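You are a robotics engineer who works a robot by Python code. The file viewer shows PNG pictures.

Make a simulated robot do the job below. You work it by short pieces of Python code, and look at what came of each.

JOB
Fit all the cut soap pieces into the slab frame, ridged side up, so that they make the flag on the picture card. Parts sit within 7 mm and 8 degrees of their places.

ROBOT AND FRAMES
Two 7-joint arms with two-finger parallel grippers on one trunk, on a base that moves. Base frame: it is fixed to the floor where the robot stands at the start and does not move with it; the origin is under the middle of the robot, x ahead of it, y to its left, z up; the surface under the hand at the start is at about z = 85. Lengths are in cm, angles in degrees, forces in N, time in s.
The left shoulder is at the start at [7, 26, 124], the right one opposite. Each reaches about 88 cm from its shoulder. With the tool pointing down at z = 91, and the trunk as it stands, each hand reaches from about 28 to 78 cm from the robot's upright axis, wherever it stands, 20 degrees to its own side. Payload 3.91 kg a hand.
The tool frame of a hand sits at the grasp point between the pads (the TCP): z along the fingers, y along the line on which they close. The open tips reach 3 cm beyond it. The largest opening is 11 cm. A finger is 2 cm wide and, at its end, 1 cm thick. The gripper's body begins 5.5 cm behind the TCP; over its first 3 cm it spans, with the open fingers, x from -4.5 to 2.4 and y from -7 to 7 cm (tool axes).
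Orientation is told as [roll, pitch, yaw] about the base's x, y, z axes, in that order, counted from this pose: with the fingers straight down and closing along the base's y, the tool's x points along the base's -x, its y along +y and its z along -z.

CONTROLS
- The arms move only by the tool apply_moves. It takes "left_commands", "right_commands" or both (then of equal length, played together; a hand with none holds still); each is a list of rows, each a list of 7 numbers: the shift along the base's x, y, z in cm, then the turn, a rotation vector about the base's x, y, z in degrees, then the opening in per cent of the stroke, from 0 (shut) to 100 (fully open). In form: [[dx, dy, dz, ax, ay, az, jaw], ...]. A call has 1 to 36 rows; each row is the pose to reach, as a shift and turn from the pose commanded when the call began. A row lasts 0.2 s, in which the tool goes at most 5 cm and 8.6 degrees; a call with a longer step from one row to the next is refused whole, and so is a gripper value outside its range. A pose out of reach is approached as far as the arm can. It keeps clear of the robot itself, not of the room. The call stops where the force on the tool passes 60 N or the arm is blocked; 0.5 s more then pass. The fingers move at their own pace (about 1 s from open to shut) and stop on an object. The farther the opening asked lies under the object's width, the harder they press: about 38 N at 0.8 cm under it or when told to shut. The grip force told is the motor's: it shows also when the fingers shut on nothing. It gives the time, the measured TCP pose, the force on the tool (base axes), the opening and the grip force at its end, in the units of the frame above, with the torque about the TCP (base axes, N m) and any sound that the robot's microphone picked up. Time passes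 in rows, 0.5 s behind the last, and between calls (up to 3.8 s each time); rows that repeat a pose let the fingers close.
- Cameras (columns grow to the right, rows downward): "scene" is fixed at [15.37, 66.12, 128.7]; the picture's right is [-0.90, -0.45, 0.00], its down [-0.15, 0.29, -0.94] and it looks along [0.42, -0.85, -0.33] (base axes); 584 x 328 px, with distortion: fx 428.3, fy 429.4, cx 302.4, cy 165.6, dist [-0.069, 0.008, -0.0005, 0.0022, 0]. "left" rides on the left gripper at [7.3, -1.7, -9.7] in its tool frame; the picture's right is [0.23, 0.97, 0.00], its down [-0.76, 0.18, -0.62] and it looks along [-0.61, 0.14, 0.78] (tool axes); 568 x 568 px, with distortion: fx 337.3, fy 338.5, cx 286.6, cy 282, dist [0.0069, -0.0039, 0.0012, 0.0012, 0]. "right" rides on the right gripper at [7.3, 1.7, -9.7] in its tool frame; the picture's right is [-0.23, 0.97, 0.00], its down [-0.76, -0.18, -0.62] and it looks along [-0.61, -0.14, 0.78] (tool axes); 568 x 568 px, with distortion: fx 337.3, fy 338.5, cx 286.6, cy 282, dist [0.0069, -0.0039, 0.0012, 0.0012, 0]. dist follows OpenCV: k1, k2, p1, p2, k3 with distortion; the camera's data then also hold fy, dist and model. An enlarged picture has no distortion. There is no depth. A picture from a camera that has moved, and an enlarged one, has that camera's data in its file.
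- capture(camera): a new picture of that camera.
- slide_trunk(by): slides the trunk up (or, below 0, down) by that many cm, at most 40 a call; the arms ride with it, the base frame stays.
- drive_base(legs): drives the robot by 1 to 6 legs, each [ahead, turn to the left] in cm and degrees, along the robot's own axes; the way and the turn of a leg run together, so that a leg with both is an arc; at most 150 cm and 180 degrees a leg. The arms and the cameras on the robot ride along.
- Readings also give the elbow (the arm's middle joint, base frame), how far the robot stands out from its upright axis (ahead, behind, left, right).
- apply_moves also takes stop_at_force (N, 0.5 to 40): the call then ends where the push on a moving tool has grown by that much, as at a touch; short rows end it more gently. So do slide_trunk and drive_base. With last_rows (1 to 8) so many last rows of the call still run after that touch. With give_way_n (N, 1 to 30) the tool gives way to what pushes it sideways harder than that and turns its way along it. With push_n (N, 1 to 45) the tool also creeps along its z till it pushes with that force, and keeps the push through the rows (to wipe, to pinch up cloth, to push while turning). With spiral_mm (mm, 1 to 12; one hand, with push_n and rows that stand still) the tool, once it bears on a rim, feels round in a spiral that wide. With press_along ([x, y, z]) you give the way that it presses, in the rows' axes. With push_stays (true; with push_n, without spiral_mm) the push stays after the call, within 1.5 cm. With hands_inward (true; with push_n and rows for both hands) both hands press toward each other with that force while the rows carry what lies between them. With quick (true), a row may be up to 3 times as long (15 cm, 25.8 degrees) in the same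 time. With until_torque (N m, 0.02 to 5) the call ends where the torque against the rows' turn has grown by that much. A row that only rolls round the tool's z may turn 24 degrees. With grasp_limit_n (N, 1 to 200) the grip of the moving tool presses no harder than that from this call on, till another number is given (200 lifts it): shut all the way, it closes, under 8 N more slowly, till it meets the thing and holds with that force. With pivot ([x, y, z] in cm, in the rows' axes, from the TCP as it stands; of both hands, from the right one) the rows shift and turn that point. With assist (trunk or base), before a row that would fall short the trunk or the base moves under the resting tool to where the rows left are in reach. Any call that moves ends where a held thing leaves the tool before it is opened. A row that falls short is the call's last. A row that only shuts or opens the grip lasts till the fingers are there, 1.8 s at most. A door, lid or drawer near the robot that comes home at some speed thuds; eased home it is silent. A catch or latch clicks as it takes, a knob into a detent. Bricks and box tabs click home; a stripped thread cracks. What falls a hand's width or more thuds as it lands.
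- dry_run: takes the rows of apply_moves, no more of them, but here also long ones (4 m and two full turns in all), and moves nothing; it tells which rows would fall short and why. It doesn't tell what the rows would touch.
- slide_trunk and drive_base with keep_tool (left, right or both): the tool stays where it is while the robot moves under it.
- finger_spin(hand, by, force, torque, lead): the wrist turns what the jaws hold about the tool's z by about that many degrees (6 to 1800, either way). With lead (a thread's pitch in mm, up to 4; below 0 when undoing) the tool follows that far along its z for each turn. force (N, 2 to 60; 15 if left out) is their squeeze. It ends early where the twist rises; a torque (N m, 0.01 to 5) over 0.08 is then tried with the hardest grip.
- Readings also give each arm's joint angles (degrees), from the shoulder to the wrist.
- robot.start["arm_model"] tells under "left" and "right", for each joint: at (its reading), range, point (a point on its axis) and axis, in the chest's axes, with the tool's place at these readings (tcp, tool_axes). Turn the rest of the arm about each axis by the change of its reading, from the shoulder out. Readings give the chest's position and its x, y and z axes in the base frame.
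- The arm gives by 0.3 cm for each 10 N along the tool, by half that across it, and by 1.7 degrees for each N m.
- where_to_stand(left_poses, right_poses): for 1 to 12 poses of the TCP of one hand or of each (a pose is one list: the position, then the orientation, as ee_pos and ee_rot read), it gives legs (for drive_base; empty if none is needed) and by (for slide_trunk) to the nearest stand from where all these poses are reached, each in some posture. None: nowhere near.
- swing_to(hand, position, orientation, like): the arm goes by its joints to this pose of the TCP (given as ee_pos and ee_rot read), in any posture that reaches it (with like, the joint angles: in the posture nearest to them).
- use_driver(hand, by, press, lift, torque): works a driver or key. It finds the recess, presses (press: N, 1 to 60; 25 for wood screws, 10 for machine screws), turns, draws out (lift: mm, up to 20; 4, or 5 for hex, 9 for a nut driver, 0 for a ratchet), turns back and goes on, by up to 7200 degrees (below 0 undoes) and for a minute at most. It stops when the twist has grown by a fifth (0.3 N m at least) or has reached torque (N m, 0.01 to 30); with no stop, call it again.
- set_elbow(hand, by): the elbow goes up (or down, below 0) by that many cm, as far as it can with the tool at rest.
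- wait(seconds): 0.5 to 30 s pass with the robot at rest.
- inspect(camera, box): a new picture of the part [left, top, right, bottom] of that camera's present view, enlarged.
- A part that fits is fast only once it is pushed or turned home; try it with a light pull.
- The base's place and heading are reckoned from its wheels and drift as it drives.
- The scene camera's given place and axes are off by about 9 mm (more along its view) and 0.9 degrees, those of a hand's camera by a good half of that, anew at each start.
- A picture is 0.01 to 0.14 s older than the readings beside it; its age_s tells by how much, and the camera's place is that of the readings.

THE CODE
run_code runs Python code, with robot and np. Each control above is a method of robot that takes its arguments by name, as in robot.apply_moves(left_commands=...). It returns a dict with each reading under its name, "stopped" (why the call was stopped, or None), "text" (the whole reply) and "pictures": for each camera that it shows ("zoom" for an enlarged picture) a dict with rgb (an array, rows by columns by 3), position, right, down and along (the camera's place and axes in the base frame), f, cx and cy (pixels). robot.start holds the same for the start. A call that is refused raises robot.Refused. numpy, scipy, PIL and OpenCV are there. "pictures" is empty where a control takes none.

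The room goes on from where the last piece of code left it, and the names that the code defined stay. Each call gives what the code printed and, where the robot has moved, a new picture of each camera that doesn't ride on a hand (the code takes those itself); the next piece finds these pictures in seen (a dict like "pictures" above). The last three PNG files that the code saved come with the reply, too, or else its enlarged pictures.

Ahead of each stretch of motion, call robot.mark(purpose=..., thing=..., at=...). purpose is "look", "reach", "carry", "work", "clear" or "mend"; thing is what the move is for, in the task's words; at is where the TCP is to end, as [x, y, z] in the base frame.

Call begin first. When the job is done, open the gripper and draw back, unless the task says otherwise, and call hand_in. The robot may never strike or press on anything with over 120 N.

Request:
begin()

```text
The code runs in /workdir/runs/start0.
time: 0.0
left_ee_pos: [45.63, -1.33, 120.33]
left_ee_rot: [0.0, 0.0, 0.0]
left_ft_force: [0.5, -0.6, -0.3]
left_torque: [-0.02, -0.02, -0.01]
left_opening: 10.99
left_finger_force: 0.1
left_joint angles: [138.5, -3.4, -115.0, 94.7, -56.8, 46.0, -168.9]
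left_elbow: [32.63, 20.78, 151.28]
right_ee_pos: [44.81, -36.47, 119.92]
right_ee_rot: [-0.1, 0.1, 0.0]
right_ft_force: [0.0, -0.6, 0.3]
right_torque: [0.0, 0.02, -0.02]
right_opening: 10.98
right_finger_force: 0.1
right_joint angles: [-25.3, 142.1, 33.4, 114.1, -64.2, 39.1, 150.4]
right_elbow: [22.52, -47.84, 151.06]
trunk travel left (down, up): [-75.0, 19.0]
robot x, y, heading: [0.2, -0.16, -0.3]
stands out: [50.6, 28.4, 32.3, 56.1]
chest position: [-0.04, -0.08, 123.93]
chest axes: [[1.0, 0.0, -0.0002], [0.0, 1.0, 0.0002], [0.0002, -0.0002, 1.0]]
at 0 s; pictures: scene
```

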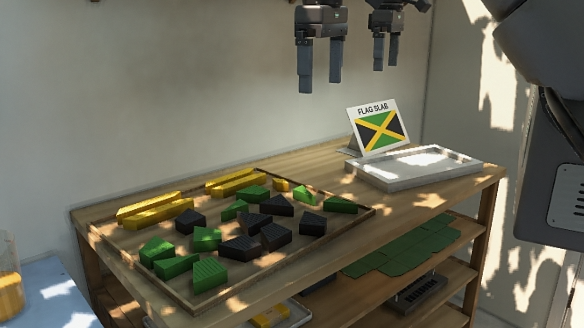

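```python
from PIL import Image
import cv2
def save(p,name):
    Image.fromarray(p['rgb']).save(name)
print(robot.start.keys())
s=robot.start['pictures']['scene']; print({k:v for k,v in s.items() if k!='rgb'})
L0=robot.capture(camera='left')['pictures']['left']
R0=robot.capture(camera='right')['pictures']['right']
print({k:v for k,v in L0.items() if k!='rgb'})
print({k:v for k,v in R0.items() if k!='rgb'})
save(L0,'L0.png'); save(R0,'R0.png')
z=robot.inspect(camera='scene',box=[80,150,380,320])['pictures']['zoom']; print(z['rgb'].shape); save(z,'z0.png')
```

```text
dict_keys(['stopped', 'text', 'time', 'left_ee_pos', 'left_ee_rot', 'left_ft_force', 'left_torque', 'left_opening', 'left_finger_force', 'left_joint angles', 'left_elbow', 'right_ee_pos', 'right_ee_rot', 'right_ft_force', 'right_torque', 'right_opening', 'right_finger_force', 'right_joint angles', 'right_elbow', 'trunk travel left (down, up)', 'robot x, y, heading', 'stands out', 'chest position', 'chest axes', 'pictures', 'arm_model'])
{'position': array([ 15.37,  66.12, 128.7 ]), 'right': array([-0.8953, -0.4455,  0.    ]), 'down': array([-0.1457,  0.2927, -0.945 ]), 'along': array([ 0.421 , -0.8461, -0.3269]), 'f': 428.3, 'cx': 302.4, 'cy': 165.6, 'fy': 429.4, 'dist': array([-0.069 ,  0.008 , -0.0005,  0.0022,  0.    ]), 'model': 'radial', 'age_s': 0.108}
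{'position': array([ 38.45,  -3.04, 130.17]), 'right': array([-0.2272,  0.9738,  0.001 ]), 'down': array([0.7623, 0.1773, 0.6225]), 'along': array([ 0.606 ,  0.1422, -0.7826]), 'f': 337.3, 'cx': 286.6, 'cy': 282.0, 'fy': 338.5, 'dist': array([ 0.0069, -0.0039,  0.0012,  0.0012,  0.    ]), 'model': 'radial', 'age_s': 0.017}
{'position': array([ 37.46, -34.85, 129.7 ]), 'right': array([2.271e-01, 9.739e-01, 6.000e-04]), 'down': array([ 0.7619, -0.1781,  0.6228]), 'along': array([ 0.6066, -0.141 , -0.7825]), 'f': 337.3, 'cx': 286.6, 'cy': 282.0, 'fy': 338.5, 'dist': array([ 0.0069, -0.0039,  0.0012,  0.0012,  0.    ]), 'model': 'radial', 'age_s': 0.022}
(327, 584, 3)
at 0 s; pictures: L0.png, R0.png, z0.png
```

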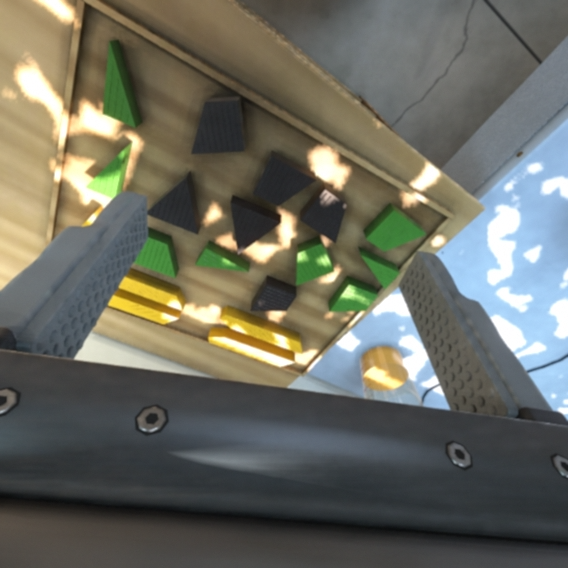

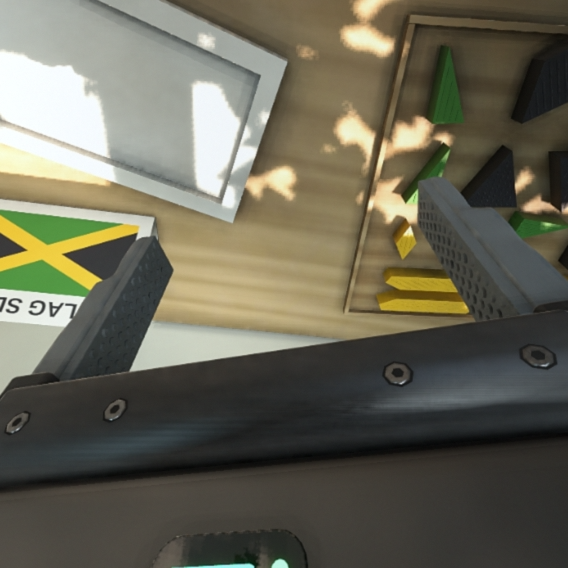

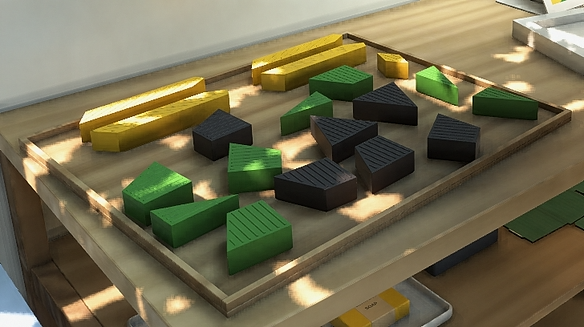

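```python
Z={}
def insp(cam,box,name):
    z=robot.inspect(camera=cam,box=box)['pictures']['zoom']; Z[name]=z; save(z,name+'.png'); return z
z=insp('left',[70,20,290,240],'La'); print({k:v for k,v in z.items() if k!='rgb'}, z['rgb'].shape)
z=insp('left',[220,130,440,350],'Lb')
z=insp('left',[90,170,310,390],'Lc')
```

```text
{'position': array([ 38.45,  -3.04, 130.17]), 'right': array([-0.2272,  0.9738,  0.001 ]), 'down': array([0.7623, 0.1773, 0.6225]), 'along': array([ 0.606 ,  0.1422, -0.7826]), 'f': 868.9, 'cx': 559.0, 'cy': 674.8, 'age_s': 0.017} (568, 568, 3)
at 0 s; pictures: La.png, Lb.png, Lc.png
```

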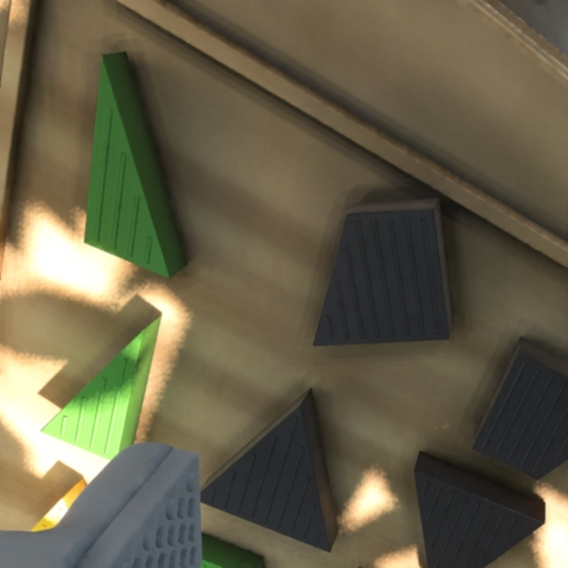

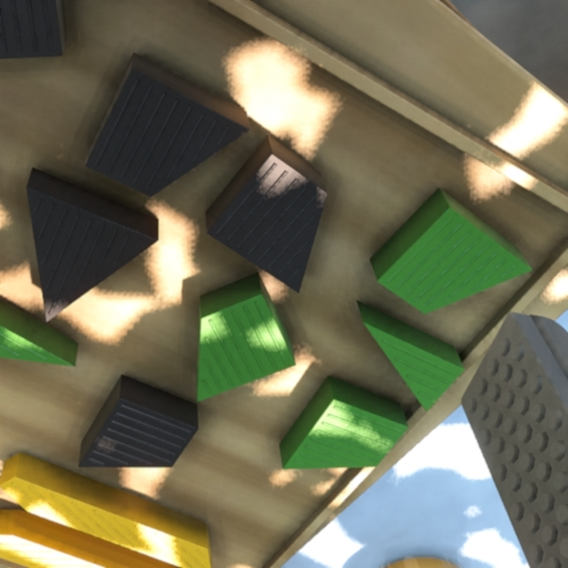

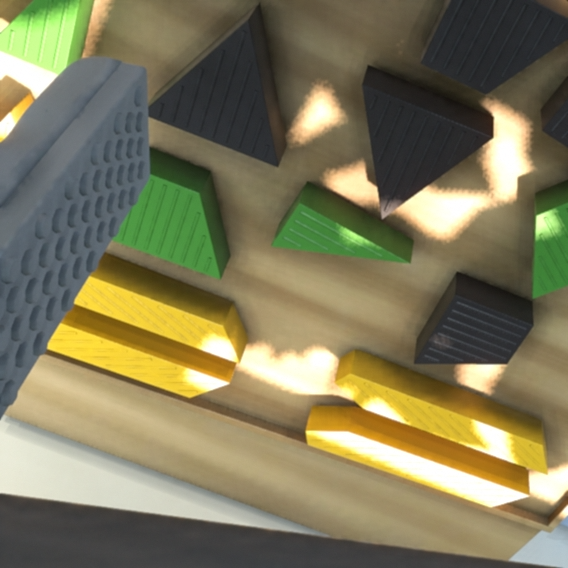

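```python
z=insp('right',[348,10,568,330],'Ra')
z=insp('right',[0,0,330,330],'Rb')
z=insp('scene',[330,85,510,205],'Sa')
```

```text
at 0 s; pictures: Ra.png, Rb.png, Sa.png
```

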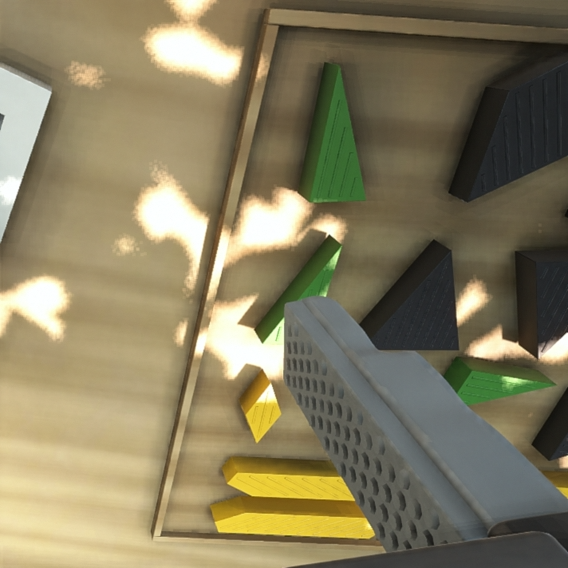

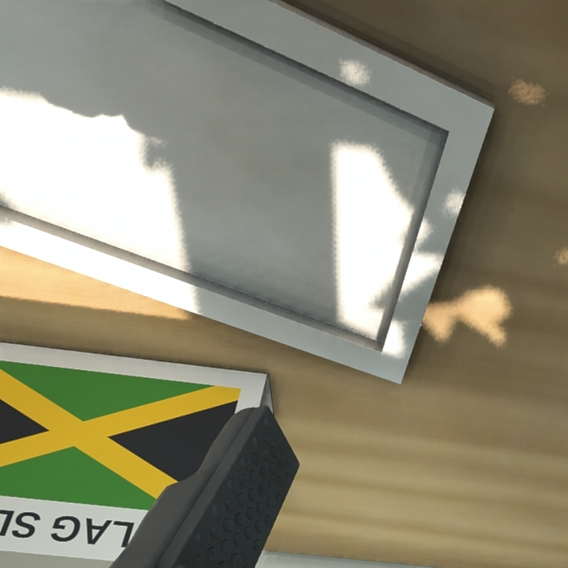

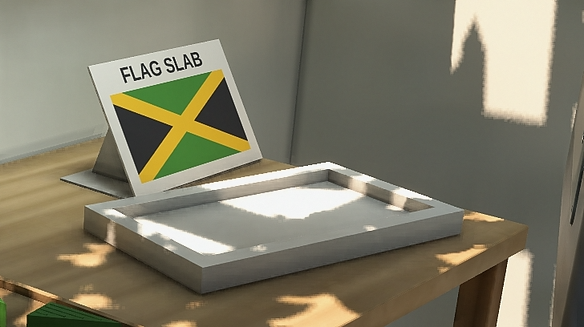

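```python
def ray(p,u,v):
    fy=p.get('fy',p['f'])
    if 'dist' in p:
        K=np.array([[p['f'],0,p['cx']],[0,fy,p['cy']],[0,0,1.]])
        x,y=cv2.undistortPoints(np.array([[[u,v]]],float),K,np.array(p['dist'],float))[0,0]
    else:
        x,y=(u-p['cx'])/p['f'],(v-p['cy'])/fy
    d=x*p['right']+y*p['down']+p['along']
    return np.array(p['position'],float),d/np.linalg.norm(d)
def onz(p,u,v,z):
    o,d=ray(p,u,v); return o+d*(z-o[2])/d[2]
def proj(p,P):
    P=np.atleast_2d(np.array(P,float))-p['position']
    x=P@p['right']; y=P@p['down']; z=P@p['along']
    x=x/z;y=y/z
    if 'dist' in p:
        k1,k2,p1,p2,k3=p['dist']; r2=x*x+y*y
        c=1+k1*r2+k2*r2*r2+k3*r2**3
        x,y=x*c+2*p1*x*y+p2*(r2+2*x*x), y*c+p1*(r2+2*y*y)+2*p2*x*y
    return np.stack([x*p['f']+p['cx'],y*p.get('fy',p['f'])+p['cy']],-1)
def tri(obs):
    A=np.zeros((3,3));b=np.zeros(3);rs=[]
    for p,u,v in obs:
        o,d=ray(p,u,v);M=np.eye(3)-np.outer(d,d);A+=M;b+=M@o;rs.append((o,M))
    X=np.linalg.solve(A,b)
    return X.round(2),[round(float(np.linalg.norm(M@(X-o))),2) for o,M in rs]
Z['z0']=robot.inspect(camera='scene',box=[80,150,380,320])['pictures']['zoom']
La,Lb,Lc,Ra,Rb,Sa,z0=[Z[k] for k in ['La','Lb','Lc','Ra','Rb','Sa','z0']]
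print('G1 corner',tri([(La,85,241),(Ra,312,202)]),tri([(La,169,277),(Ra,366,200)]),tri([(La,104,55),(Ra,339,65)]))
print('G1 bottom',tri([(La,186,263),(Ra,366,200)]))
print('black tri', tri([(La,330,551),(Ra,458,349)]))
print('black quad',tri([(La,314,346),(Ra,467,201)]))
print('frame', tri([(Rb,494,108),(Sa,203,266)]),tri([(Rb,401,383),(Sa,85,206)]))
print('tray corner',tri([(Ra,267,9),(z0,571,110)]),tri([(Ra,153,536),(z0,345,33)]))
def ortho(p,z,x0,x1,y0,y1,s=20):
    # image: up = +x, right = -y
    H=int((x1-x0)*s);W=int((y1-y0)*s)
    xs=x1-(np.arange(H)+.5)/s; ys=y1-(np.arange(W)+.5)/s
    X,Y=np.meshgrid(xs,ys,indexing='ij')
    uv=proj(p,np.stack([X.ravel(),Y.ravel(),np.full(X.size,z)],-1)).reshape(H,W,2).astype(np.float32)
    return cv2.remap(p['rgb'],uv[...,0],uv[...,1],cv2.INTER_CUBIC)
def grid(im,x0,x1,y0,y1,s,step=5):
    im=im.copy()
    for x in np.arange(np.ceil(x0/step)*step,x1,step):
        r=int((x1-x)*s); cv2.line(im,(0,r),(8,r),(255,0,0),1); cv2.putText(im,str(int(x)),(10,r+4),0,0.4,(255,0,0),1)
    for y in np.arange(np.ceil(y0/step)*step,y1,step):
        c=int((y1-y)*s); cv2.line(im,(c,0),(c,8),(255,0,0),1); cv2.putText(im,str(int(y)),(c-8,20),0,0.4,(255,0,0),1)
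    return im
for n,p in [('oL',L0),('oR',R0),('oS',s)]:
    Image.fromarray(grid(ortho(p,87.5,30,90,-75,30,10),30,90,-75,30,10)).save(n+'.png')
```

```text
G1 corner (array([ 51.15, -20.95,  89.01]), [0.42, 0.42]) (array([ 51.89, -17.55,  88.82]), [0.44, 0.44]) (array([ 44.14, -19.68,  88.78]), [0.42, 0.42])
G1 bottom (array([ 51.83, -17.17,  87.81]), [0.06, 0.06])
black tri (array([64.51, -9.68, 88.48]), [0.5, 0.5])
black quad (array([ 53.52, -11.15,  88.6 ]), [0.47, 0.47])
frame (array([ 41.29, -35.69,  88.48]), [0.0, 0.0]) (array([ 57.62, -47.04,  88.68]), [0.1, 0.1])
tray corner (array([ 40.53, -22.98,  86.61]), [0.1, 0.1]) (array([ 80.45, -34.22,  86.61]), [0.55, 0.55])
at 0 s; pictures: oL.png, oR.png, oS.png
```

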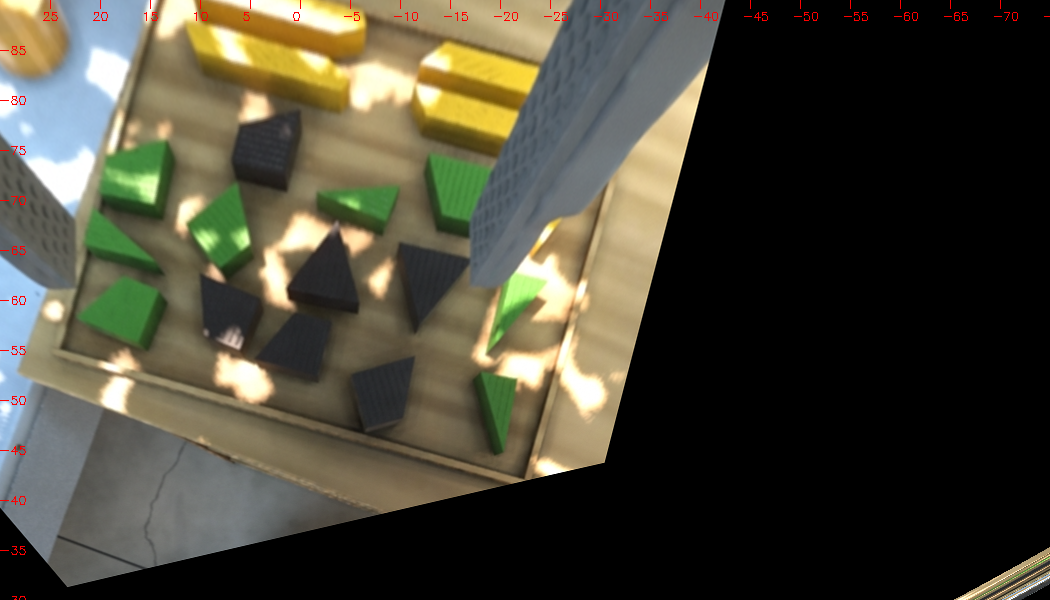

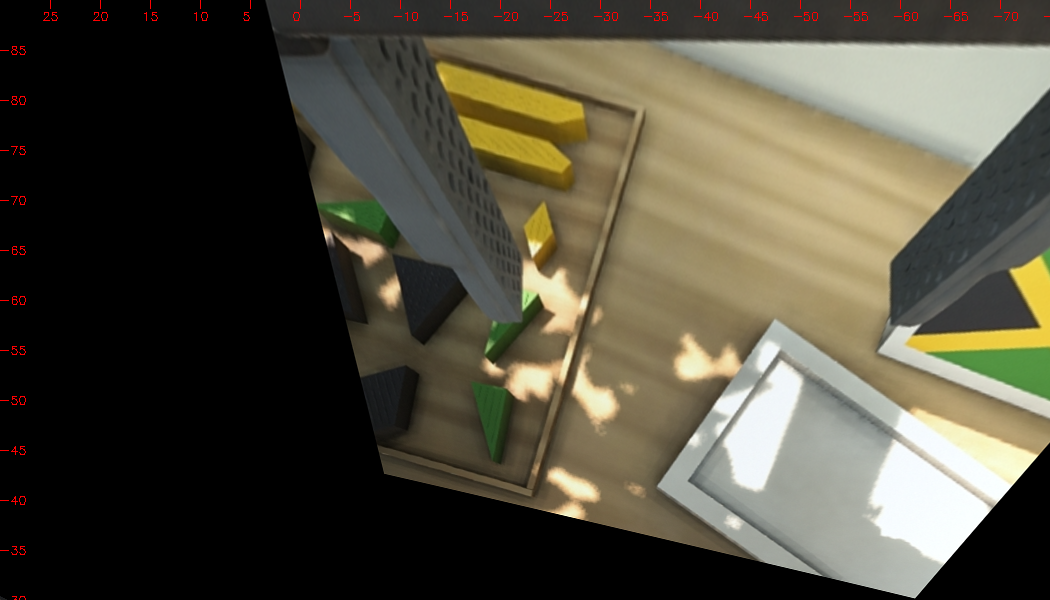

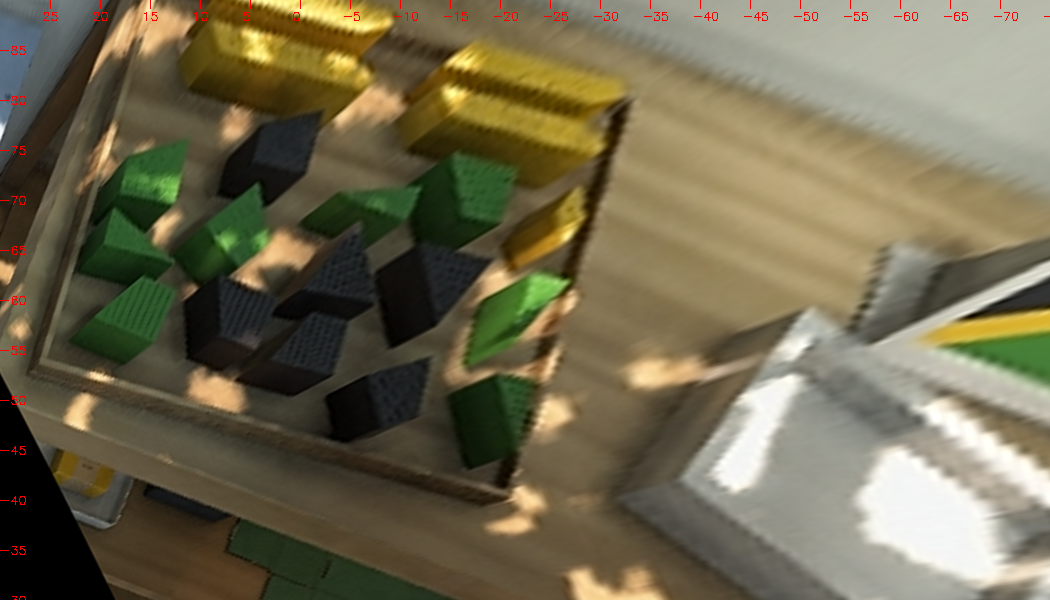

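```python
import time
print(robot.start['arm_model']['right'])
def tiles(cam,box,size=110,ov=10):
    l,t,r,b=box; out=[]
    nx=max(1,int(np.ceil((r-l-ov)/(size-ov)))); ny=max(1,int(np.ceil((b-t-ov)/(size-ov))))
    sy=size if cam!='scene' else int(size*328/584)
    if cam=='scene': ny=max(1,int(np.ceil((b-t-ov)/(sy-ov))))
    for y in np.linspace(t,max(t,b-sy),ny):
        for x in np.linspace(l,max(l,r-size),nx):
            out.append(robot.inspect(camera=cam,box=[int(x),int(y),int(x)+size,int(y)+sy])['pictures']['zoom'])
    return out
def mosaic(ts,z,x0,x1,y0,y1,s=20):
    H=int(round((x1-x0)*s));W=int(round((y1-y0)*s))
    xs=x1-(np.arange(H)+.5)/s; ys=y1-(np.arange(W)+.5)/s
    X,Y=np.meshgrid(xs,ys,indexing='ij')
    P=np.stack([X.ravel(),Y.ravel(),np.full(X.size,z)],-1)
    acc=np.zeros((H,W,3));wt=np.zeros((H,W))
    for p in ts:
        uv=proj(p,P).reshape(H,W,2).astype(np.float32)
        h,w=p['rgb'].shape[:2]
        m=np.clip(np.minimum(np.minimum(uv[...,0],w-1-uv[...,0]),np.minimum(uv[...,1],h-1-uv[...,1])),0,30)*p['f']**2
        if m.max()<=0: continue
        acc+=cv2.remap(p['rgb'],uv[...,0],uv[...,1],cv2.INTER_LINEAR)*m[...,None]; wt+=m
    return (acc/np.maximum(wt,1e-6)[...,None]).astype(np.uint8)
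t=time.time()
TL0=tiles('left',[70,20,440,390]); print(len(TL0),time.time()-t)
m=mosaic(TL0,88.5,40,92,-30,26,22)
gam=lambda im,g=0.6:(255*(im/255.)**g).astype(np.uint8)
Image.fromarray(grid(gam(m),40,92,-30,26,22)).save('mL.png')
```

```text
{'at': [-25.28, 142.14, 33.4, 114.07, -64.19, 39.09, 150.43], 'range': [[-66.0, 170.0], [-23.0, 147.0], [-147.0, 147.0], [2.0, 144.0], [-84.0, 84.0], [-115.0, 115.0], [-172.0, 172.0]], 'point': [[6.98, -18.76, 0.01], [6.98, -25.99, 0.01], [10.81, -32.96, 8.12], [22.52, -47.86, 26.87], [40.48, -34.04, 20.99], [44.73, -36.45, 14.98], [44.74, -36.45, 9.48]], 'axis': [[0.0, -1.0, 0.0002], [-0.9043, 0.0001, 0.4269], [0.3371, -0.6136, 0.7141], [-0.279, 0.6593, 0.6982], [0.6745, -0.383, 0.6312], [0.4938, 0.8695, -0.0001], [0.0006, -0.0005, -1.0]], 'slides': [False, False, False, False, False, False, False], 'tcp': [44.74, -36.46, -4.02], 'tool_axes': [[-1.0, 0.0004, -0.0006], [0.0004, 1.0, -0.0005], [0.0006, -0.0005, -1.0]]}
16 15.312682390213013
at 0 s; pictures: mL.png
```

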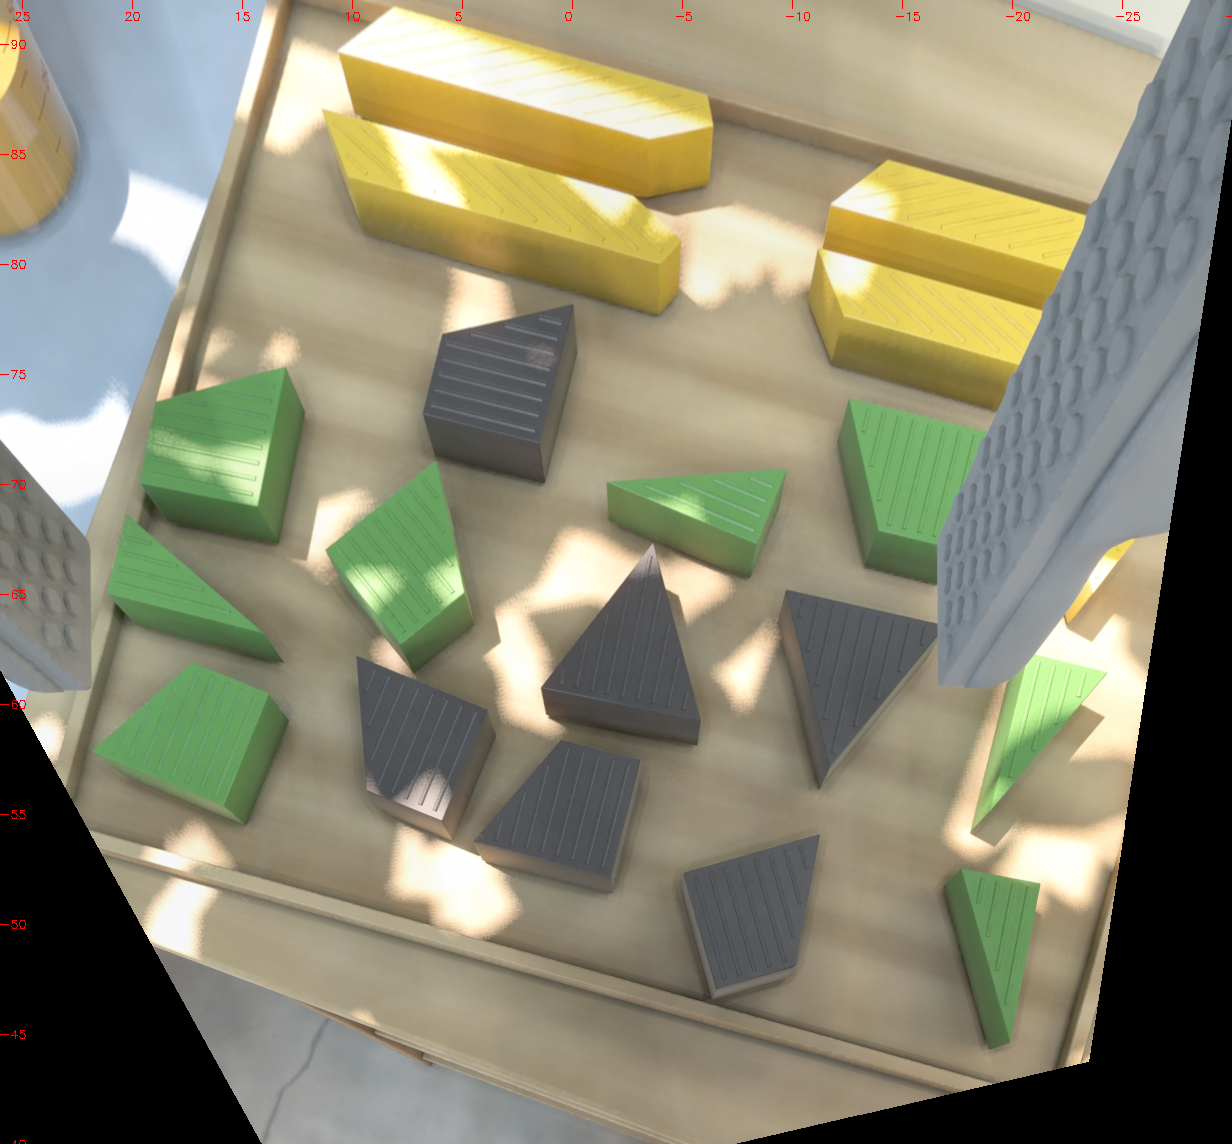

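```python
TR0=tiles('right',[358,10,568,320])+tiles('right',[0,0,310,320])
TS0=tiles('scene',[85,160,380,310],size=110,ov=8)+tiles('scene',[335,95,495,200],size=100,ov=8)
m=mosaic(TR0,88.5,36,86,-36,-2,22)
Image.fromarray(grid(gam(m),36,86,-36,-2,22)).save('mR.png')
m=mosaic(TR0,88.3,28,62,-76,-32,24)
Image.fromarray(grid(gam(m,1),28,62,-76,-32,24)).save('mR2.png')
m=mosaic(TS0,88.3,15,65,-82,-28,18)
Image.fromarray(grid(gam(m,1),15,65,-82,-28,18)).save('mS2.png')
```

```text
at 0 s; pictures: mR.png, mR2.png, mS2.png
```

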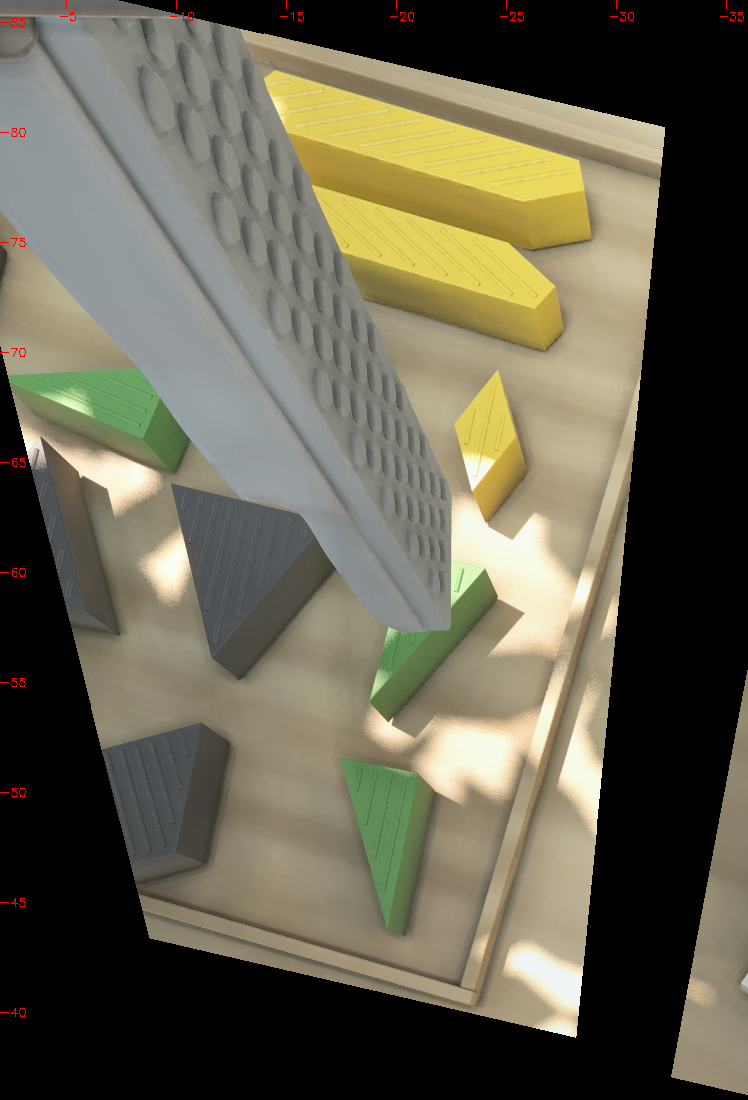

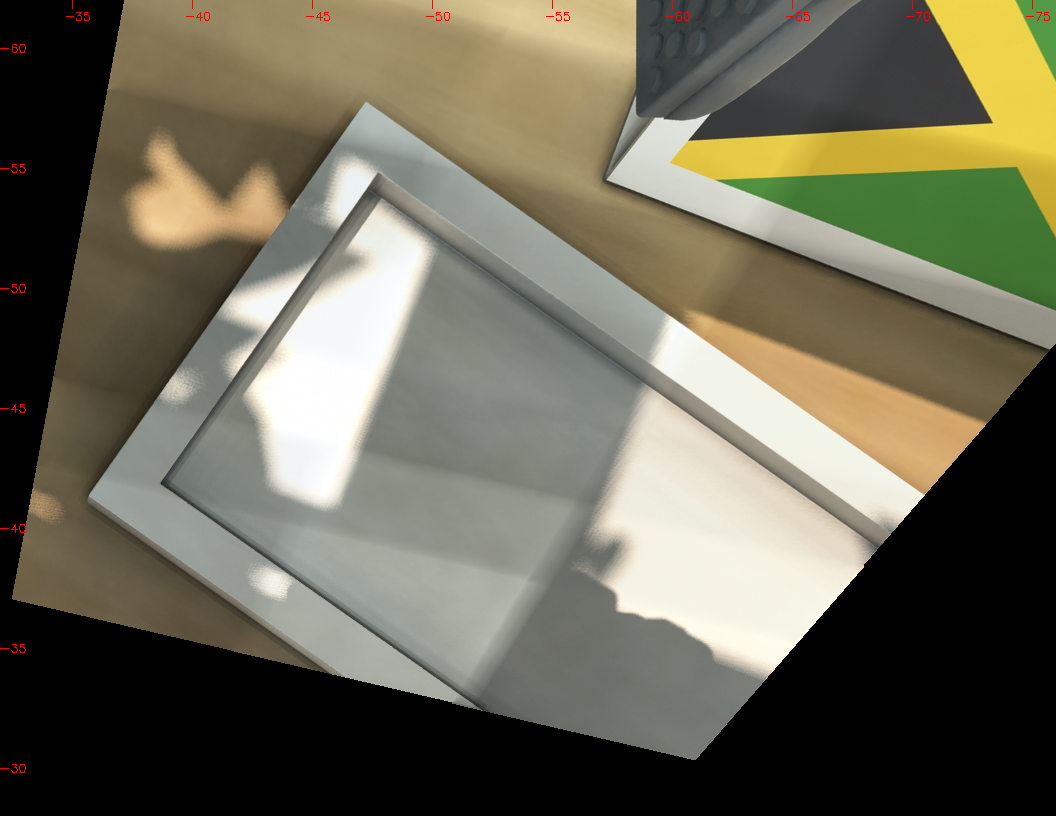

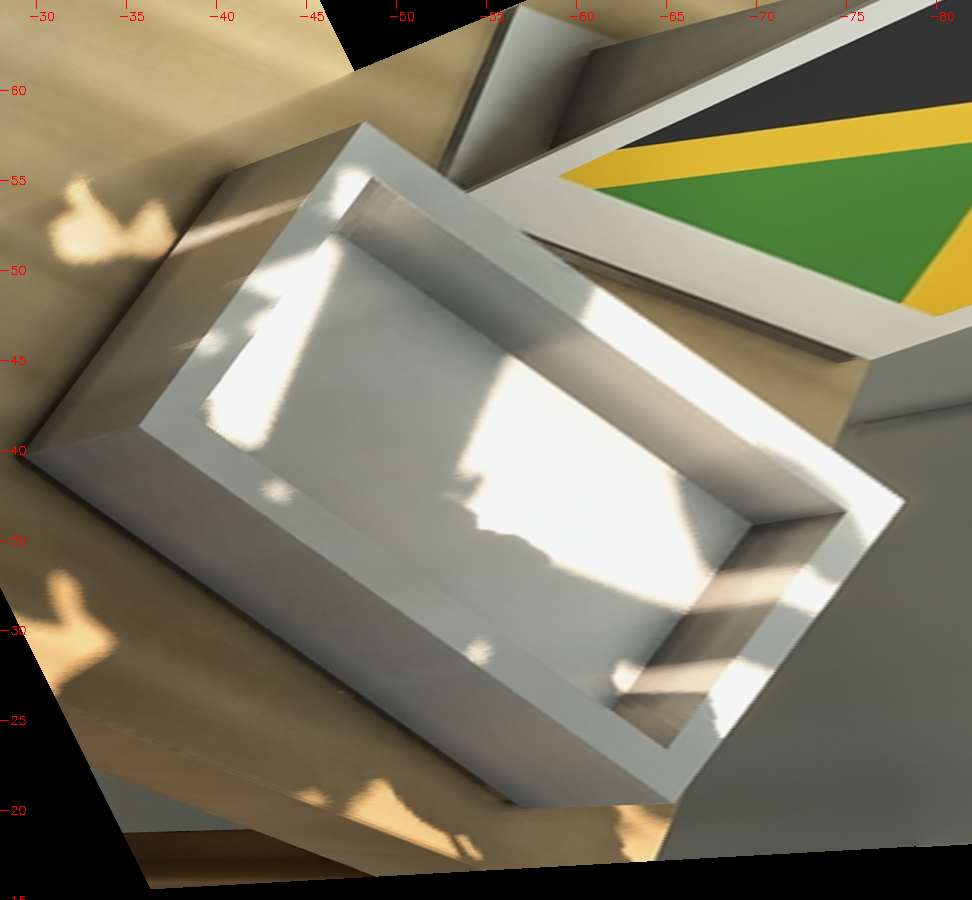

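```python
src = r'''
import numpy as np, cv2
from scipy.optimize import least_squares
from scipy.spatial.transform import Rotation as Rot
from scipy.ndimage import map_coordinates, gaussian_filter1d
from PIL import Image
def R2(a):
    a=np.radians(a); return np.array([[np.cos(a),-np.sin(a)],[np.sin(a),np.cos(a)]])
def camR(p): 
    M=np.stack([p['right'],p['down'],p['along']],1); u,s,vt=np.linalg.svd(M); return u@vt
class View:
    """tiles from one camera pose; normalised coords"""
    def __init__(s,ts,name=''):
        s.ts=[t for t in ts]; s.name=name
        s.R0=camR(ts[0]); s.t0=np.array(ts[0]['position'],float); s.R=s.R0.copy(); s.t=s.t0.copy()
        s.masks=[]; s.im=[None]*len(ts)
    def setcorr(s,c):
        s.R,s.t=s.corr(c)
    def corr(s,c):
        return s.R0@Rot.from_rotvec(np.radians(c[3:])).as_matrix(), s.t0+s.R0@np.array(c[:3])
    def norm(s,P,R=None,t=None):
        if R is None: R,t=s.R,s.t
        Q=(np.atleast_2d(P)-t)@R
        return Q[:,:2]/Q[:,2:3],Q[:,2]
    def pix(s,i,q):
        p=s.ts[i]; x=q[...,0]; y=q[...,1]
        if 'dist' in p:
            k1,k2,p1,p2,k3=p['dist']; r2=x*x+y*y; c=1+k1*r2+k2*r2*r2+k3*r2**3
            x,y=x*c+2*p1*x*y+p2*(r2+2*x*x), y*c+p1*(r2+2*y*y)+2*p2*x*y
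        return np.stack([x*p['f']+p['cx'],y*p.get('fy',p['f'])+p['cy']],-1)
    def best(s,q,margin=6):
        sc=np.full((len(s.ts),len(q)),-1.)
        for i,p in enumerate(s.ts):
            uv=s.pix(i,q); h,w=p['rgb'].shape[:2]
            m=np.minimum(np.minimum(uv[:,0],w-1-uv[:,0]),np.minimum(uv[:,1],h-1-uv[:,1]))
            sc[i]=np.where(m>margin,np.minimum(m,30)*p['f']+m,-1)
        b=sc.argmax(0); b[sc.max(0)<0]=-1
        return b
    def img(s,i):
        if s.im[i] is None: s.im[i]=(255*(s.ts[i]['rgb']/255.)**0.7).astype(np.float32)
        return s.im[i]
    def masked(s,q):
        m=np.zeros(len(q),bool)
        for poly in s.masks:
            m|=np.array([cv2.pointPolygonTest(np.float32(poly*1000),(float(a*1000),float(b*1000)),False)>=0 for a,b in q])
        return m
    def backz(s,q,z):
        d=np.c_[np.atleast_2d(q),np.ones(len(np.atleast_2d(q)))]@s.R.T
        return s.t+d*((z-s.t[2])/d[:,2:3])
    def render(s,Q,fill=0):
        H,W=Q.shape[:2]; acc=np.zeros((H,W,3));wt=np.zeros((H,W))
        for i,p in enumerate(s.ts):
            uv=s.pix(i,Q).astype(np.float32); h,w=p['rgb'].shape[:2]
            m=np.clip(np.minimum(np.minimum(uv[...,0],w-1-uv[...,0]),np.minimum(uv[...,1],h-1-uv[...,1])),0,20)*(p['f']/300)**4
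            if m.max()<=0: continue
            acc+=cv2.remap(p['rgb'],uv[...,0],uv[...,1],cv2.INTER_LINEAR)*m[...,None]; wt+=m
        return (acc/np.maximum(wt,1e-6)[...,None]).astype(np.uint8)
    def ortho(s,z,c,ang,w,h,sc):
        # image right = direction ang (deg), image up = ang+90
        W,H=int(w*sc),int(h*sc)
        a,b=np.meshgrid((np.arange(W)+.5)/sc-w/2,h/2-(np.arange(H)+.5)/sc)
        XY=np.stack([a,b],-1).reshape(-1,2)@R2(ang).T+np.array(c[:2])
        q,_=s.norm(np.c_[XY,np.full(len(XY),z)])
        im=s.render(q.reshape(H,W,2))
        def topix(P):
            P=np.atleast_2d(P)
            if P.shape[1]==3: P=s.backz(s.norm(P)[0],z)[:,:2]
            l=(P-np.array(c[:2]))@R2(ang); return np.c_[(l[:,0]+w/2)*sc-.5,(h/2-l[:,1])*sc-.5]
        return im,topix
def ccw(P):
    P=np.array(P,float); a=np.sum(P[:,0]*np.roll(P[:,1],-1)-P[:,1]*np.roll(P[:,0],-1))
    return P if a>0 else P[::-1].copy()
def centroid(P):
    x,y=P[:,0],P[:,1];x2,y2=np.roll(x,-1),np.roll(y,-1);c=x*y2-x2*y
    return np.array([((x+x2)*c).sum(),((y+y2)*c).sum()])/(3*c.sum())
def hull_planes(V):
    from scipy.spatial import ConvexHull
    return ConvexHull(V).equations
def occluded(P,o,hulls,eps=0.04):
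    occ=np.zeros(len(P),bool); D=o-P
    for E in hulls:
        num=P@E[:,:3].T+E[:,3]+eps; den=D@E[:,:3].T
        with np.errstate(all='ignore'): t=-num/den
        t0=np.where(den<0,t,0).max(1); t1=np.where(den>0,t,1).min(1)
        occ|=(np.maximum(t0,0)<np.minimum(t1,1))
    return occ
def prism(P,z0,z1): return np.r_[np.c_[P,np.full(len(P),z1)],np.c_[P,np.full(len(P),z0)]]
def prism_edges(n,o=0,kinds='tvb'):
    e=[]
    for i in range(n):
        j=(i+1)%n
        if 't' in kinds: e.append((o+i,o+j,'t'))
        if 'v' in kinds: e.append((o+i,o+n+i,'v'))
        if 'b' in kinds: e.append((o+n+i,o+n+j,'b'))
    return e
def measure(v,V,edges,hulls,rng,step=0.35,thr=1.5):
    """returns arrays i,j,t,q_edge,n,depth,strength"""
    I=[];J=[];T=[];K=[]
    for k,e in enumerate(edges):
        L=np.linalg.norm(V[e[0]]-V[e[1]]); n=max(2,int(L/step))
        for t in (np.arange(n)+.5)/n:
            if min(t,1-t)*L<0.25: continue
            I.append(e[0]);J.append(e[1]);T.append(t);K.append(k)
    I,J,T,K=map(np.array,(I,J,T,K))
    P=V[I]*(1-T[:,None])+V[J]*T[:,None]
    q,d=v.norm(P); ta=v.norm(V[J])[0]-v.norm(V[I])[0]
    ln=np.linalg.norm(ta,axis=1); ta/=np.maximum(ln,1e-9)[:,None]; nn=np.c_[-ta[:,1],ta[:,0]]
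    b=v.best(q); ok=(b>=0)&(d>1)&(ln*d>0.5)
    ok[ok]=~occluded(P[ok],v.t,hulls)
    if v.masks and ok.any(): ok[ok]=~v.masked(q[ok])
    out=[]
    for i in np.unique(b[ok]):
        sel=np.where(ok&(b==i))[0]; f=v.ts[i]['f']; im=v.img(i)
        rp=np.maximum(rng/d[sel]*f,2.0); R=int(np.ceil(rp.max()))+5
        s_=np.arange(-R,R+.01,.5); tt=np.linspace(-1,1,7)
        Q=q[sel][:,None,None,:]+nn[sel][:,None,None,:]*(s_/f)[None,:,None,None]+(ta[sel]*(step*.5/d[sel])[:,None])[:,None,None,:]*tt[None,None,:,None]
        uv=v.pix(i,Q).astype(np.float32).reshape(len(sel),-1,2)
        pr=cv2.remap(im,uv[...,0],uv[...,1],cv2.INTER_LINEAR,borderMode=cv2.BORDER_REPLICATE).reshape(len(sel),len(s_),7,3).mean(2)
        g=gaussian_filter1d(pr,1.6,axis=1,order=1)*2; g2=gaussian_filter1d(pr,7,axis=1,order=1)*2
        G=np.linalg.norm(g-0.7*g2,axis=2)
        for a,k in enumerate(sel):
            gg=G[a]; pk=np.where((gg[1:-1]>gg[:-2])&(gg[1:-1]>=gg[2:]))[0]+1
            pk=pk[(np.abs(s_[pk])<=rp[a])&(gg[pk]>thr)]
            if not len(pk): continue
            m=pk[np.argmax(gg[pk]*np.exp(-.5*(s_[pk]/rp[a]/0.8)**2))]
            off=.5*(gg[m-1]-gg[m+1])/(gg[m-1]-2*gg[m]+gg[m+1])
            out.append((I[k],J[k],T[k],*(q[k]+nn[k]*(s_[m]+off*.5)/f),*nn[k],d[k],gg[m],K[k],f))
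    return np.array(out).reshape(-1,11)
def resid(v,M,V,R=None,t=None):
    if not len(M): return np.zeros(0)
    I=M[:,0].astype(int);J=M[:,1].astype(int);T=M[:,2:3]
    q,_=v.norm(V[I]*(1-T)+V[J]*T,R,t)
    return ((q-M[:,3:5])*M[:,5:7]).sum(1)*M[:,7]
def gam(im,g=0.6): return (255*(im/255.)**g).astype(np.uint8)
def drawpoly(im,px,col=(255,0,0),closed=True,th=1):
    cv2.polylines(im,[np.int32(np.round(np.array(px)*16))],closed,col,th,cv2.LINE_AA,4)
'''
open('vis.py','w').write(src); exec(src)
def pL(*pts): return np.array([[92-r/22,26-c/22] for c,r in pts])
def pR(*pts): return np.array([[86-r/22,-2-c/22] for c,r in pts])+np.array([1.05,0.2])
P0={
'Y1':pL((339,52),(651,139),(713,126),(709,95),(397,7)),
'Y2':pL((323,110),(638,198),(680,240),(657,260),(349,172)),
'Y3':np.r_[pL((831,205),(888,160)),pR((578,160),(583,191),(522,201))],
'Y4':np.r_[pL((845,310),(819,250)),pR((508,242),(555,287),(533,309))],
'YD':pR((498,371),(455,425),(473,491),(516,436)),
'Gq1':pL((157,402),(286,368),(259,509),(141,484)),
'Gq2':pL((193,662),(269,693),(225,807),(92,753)),
'Gq3':pL((436,462),(326,550),(401,644),(464,594)),
'Gq4':pL((849,400),(879,533),(960,549),(988,430)),
'Gt1':pL((126,516),(266,633),(108,595)),
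'Gt2':pL((607,483),(787,470),(756,546)),
'Gt3':pL((1029,653),(1107,673),(980,812)),
'Gt4':pL((963,869),(1040,884),(1008,1044)),
'Kq1':pL((442,335),(573,305),(541,443),(424,413)),
'Kq2':pL((357,656),(487,711),(443,821),(367,787)),
'Kq3':pL((561,740),(640,760),(610,876),(477,840)),
'Kq4':pL((684,873),(820,835),(795,966),(716,990)),
'Kt1':pL((653,543),(541,688),(700,720)),
'Kt2':pL((786,590),(943,626),(824,768))}
P0={k:ccw(v) for k,v in P0.items()}
for k,v in P0.items(): print(k,centroid(v).round(1),np.linalg.norm(np.roll(v,-1,0)-v,axis=1).round(2))
vL=View(TL0,'L'); vR=View(TR0,'R'); vS=View(TS0,'S')
im,tp=vS.ortho(88.5,(68,-4),-90,60,52,20); im=gam(im)
for k,v in P0.items(): drawpoly(im,tp(v))
Image.fromarray(im).save('a.png')
```

```text
Y1 [88.6  1.8] [14.72  2.88  1.42 14.74  3.34]
Y2 [83.5  3.2] [14.56  1.39  2.7  14.87  3.06]
Y3 [ 81.2 -20.2] [ 2.81  1.43 14.58  3.3  14.56]
Y4 [ 76.7 -19.2] [ 1.41  2.96 14.41  2.97 14.47]
YD [ 67.5 -23.9] [3.14 3.11 3.17 3.07]
Gq1 [72.  16.2] [5.48 6.53 6.06 3.8 ]
Gq2 [58.7 17.3] [6.52 5.55 3.73 6.18]
Gq3 [66.7  7.6] [6.4  5.47 3.66 6.13]
Gq4 [ 70.5 -15.8] [6.2  3.75 5.56 6.46]
Gt1 [65.6 18.4] [7.39 8.29 3.68]
Gt2 [69.3 -6.6] [3.73 8.2  7.35]
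Gt3 [ 59.6 -21.2] [8.56 3.66 7.56]
Gt4 [ 49.6 -19.6] [7.42 3.57 8.21]
Kq1 [75.   3.2] [5.49 6.44 6.11 3.64]
Kq2 [58.4  7.2] [3.78 5.39 6.42 5.97]
Kq3 [55.2  0.1] [6.26 5.45 3.7  5.94]
Kq4 [50.6 -8.2] [3.75 6.06 6.42 5.51]
Kt1 [62.4 -2.7] [8.33 7.37 8.32]
Kt2 [ 61.9 -12.7] [8.42 7.32 8.27]
at 0 s; pictures: a.png
```

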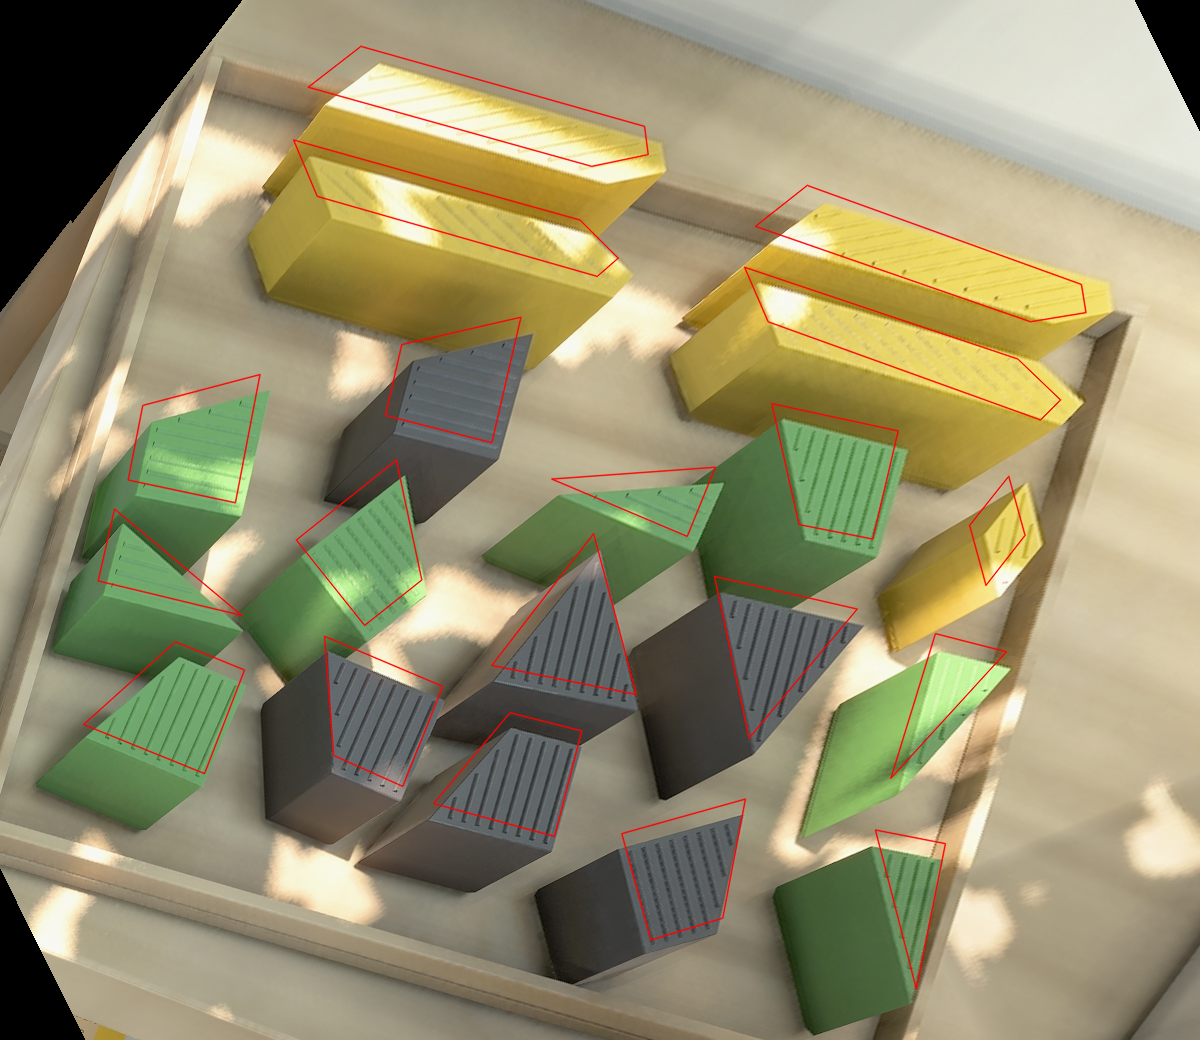

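```python
def qL(c,r): return vL.norm([92-r/22,26-c/22,88.5],vL.R0,vL.t0)[0][0]
def qR(c,r): return vR.norm([86-r/22,-2-c/22,88.5],vR.R0,vR.t0)[0][0]
def qR2(c,r): return vR.norm([62-r/24,-32-c/24,88.3],vR.R0,vR.t0)[0][0]
def qS(c,r): return vS.norm([94-r/20,26-c/20,88.5],vS.R0,vS.t0)[0][0]
def qS2(c,r): return vS.norm([65-r/18,-28-c/18,88.3],vS.R0,vS.t0)[0][0]
C=[{0:qL(684,873),2:qS(621,850)},{0:qL(820,835),2:qS(742,815),1:qR(201,723)},{0:qL(716,990),2:qS(650,953)},
{0:qL(193,662),2:qS(180,656)},{0:qL(225,807),2:qS(200,784)},{0:qL(397,7),2:qS(380,64)},{0:qL(713,126),2:qS(666,171)},
{0:qL(323,110),2:qS(311,156)},{0:qL(849,400),2:qS(781,418)},{0:qL(786,590),2:qS(722,592),1:qR(171,484)},{0:qL(824,768),2:qS(752,755),1:qR(211,657)},
{0:qL(963,869),2:qS(874,846),1:qR(340,758)},{0:qL(1040,884),2:qS(940,860),1:qR(417,772)},{1:qR(498,371),2:qS(1029,483)},{1:qR(555,287),2:qS(1083,405)},
{0:qL(607,483),1:qR(8,376)},{0:qL(888,160),1:qR(275,70),2:qS(826,205)},
{1:qR2(366,101),2:qS2(364,122)},{1:qR2(88,497),2:qS2(139,426)},{1:qR2(378,173),2:qS2(374,178)}]
views=[vL,vR,vS]
X0=np.array([views[list(c)[0]].backz(c[list(c)[0]],88.5)[0] for c in C])
sig=np.array([[.3]*3+[.3]*3,[.3]*3+[.3]*3,[.55]*3+[.55]*3])
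def f(x):
    cs=x[:18].reshape(3,6); X=np.c_[x[20:].reshape(-1,2),[x[18]]*17+[x[19]]*3]; r=[(cs/sig).ravel()]
    Rt=[v.corr(c) for v,c in zip(views,cs)]
    for c,P in zip(C,X):
        for k,q in c.items():
            qq,d=views[k].norm(P,*Rt[k]); r.append((qq[0]-q)*d[0]/0.06)
    return np.concatenate(r)
o=least_squares(f,np.r_[np.zeros(18),88.5,88.3,X0[:,:2].ravel()],loss='soft_l1')
cs=o.x[:18].reshape(3,6); print(cs.round(2),o.x[18:20],np.abs(o.fun[18:]).max())
for v,c in zip(views,cs): v.setcorr(c)
zt=o.x[18]; zf=o.x[19]
def remap(v,P,z0,z1): return v.backz(v.norm(np.c_[P,np.full(len(P),z0)],v.R0,v.t0)[0],z1)[:,:2]
P1={k:remap(vL,v,88.5,zt) for k,v in P0.items()}
def rR(*pts): return vR.backz(np.array([qR(*p) for p in pts]),zt)[:,:2]
def rL(*pts): return vL.backz(np.array([qL(*p) for p in pts]),zt)[:,:2]
P1['Y3']=ccw(np.r_[rL((831,205),(888,160)),rR((578,160),(583,191),(522,201))])
P1['Y4']=ccw(np.r_[rL((845,310),(819,250)),rR((508,242),(555,287),(533,309))])
P1['YD']=ccw(rR((498,371),(455,425),(473,491),(516,436)))
Fo=vS.backz(np.array([qS2(*p) for p in [(364,122),(139,426),(679,803),(905,500)]]),zf)[:,:2]
Fi=vS.backz(np.array([qS2(*p) for p in [(374,178),(196,416),(668,748),(846,511)]]),zf)[:,:2]
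for v in (Fo,Fi): print(v.round(2),np.linalg.norm(np.roll(v,-1,0)-v,axis=1).round(2))
im,tp=vS.ortho(zt,(68,-4),-90,60,52,20); im=gam(im)
for k,v in P1.items(): drawpoly(im,tp(v)); drawpoly(im,tp(np.c_[v,np.full(len(v),zt-3)]),(0,0,255))
Image.fromarray(im).save('a.png')
```

```text
[[ 0.08 -0.37  0.25  0.32  0.11  0.65]
 [-0.02  0.14 -0.11 -0.08  0.24 -0.02]
 [-0.11 -1.05  0.01 -0.7  -0.07 -0.35]] [88.49950007 88.17981149] 5.525238220990315
[[ 58.1  -47.18]
 [ 41.47 -35.5 ]
 [ 20.63 -65.41]
 [ 37.33 -76.94]] [20.32 36.46 20.29 36.29]
[[ 55.04 -47.81]
 [ 42.02 -38.58]
 [ 23.68 -64.71]
 [ 36.73 -73.8 ]] [15.97 31.93 15.91 31.79]
at 0 s; pictures: a.png
```

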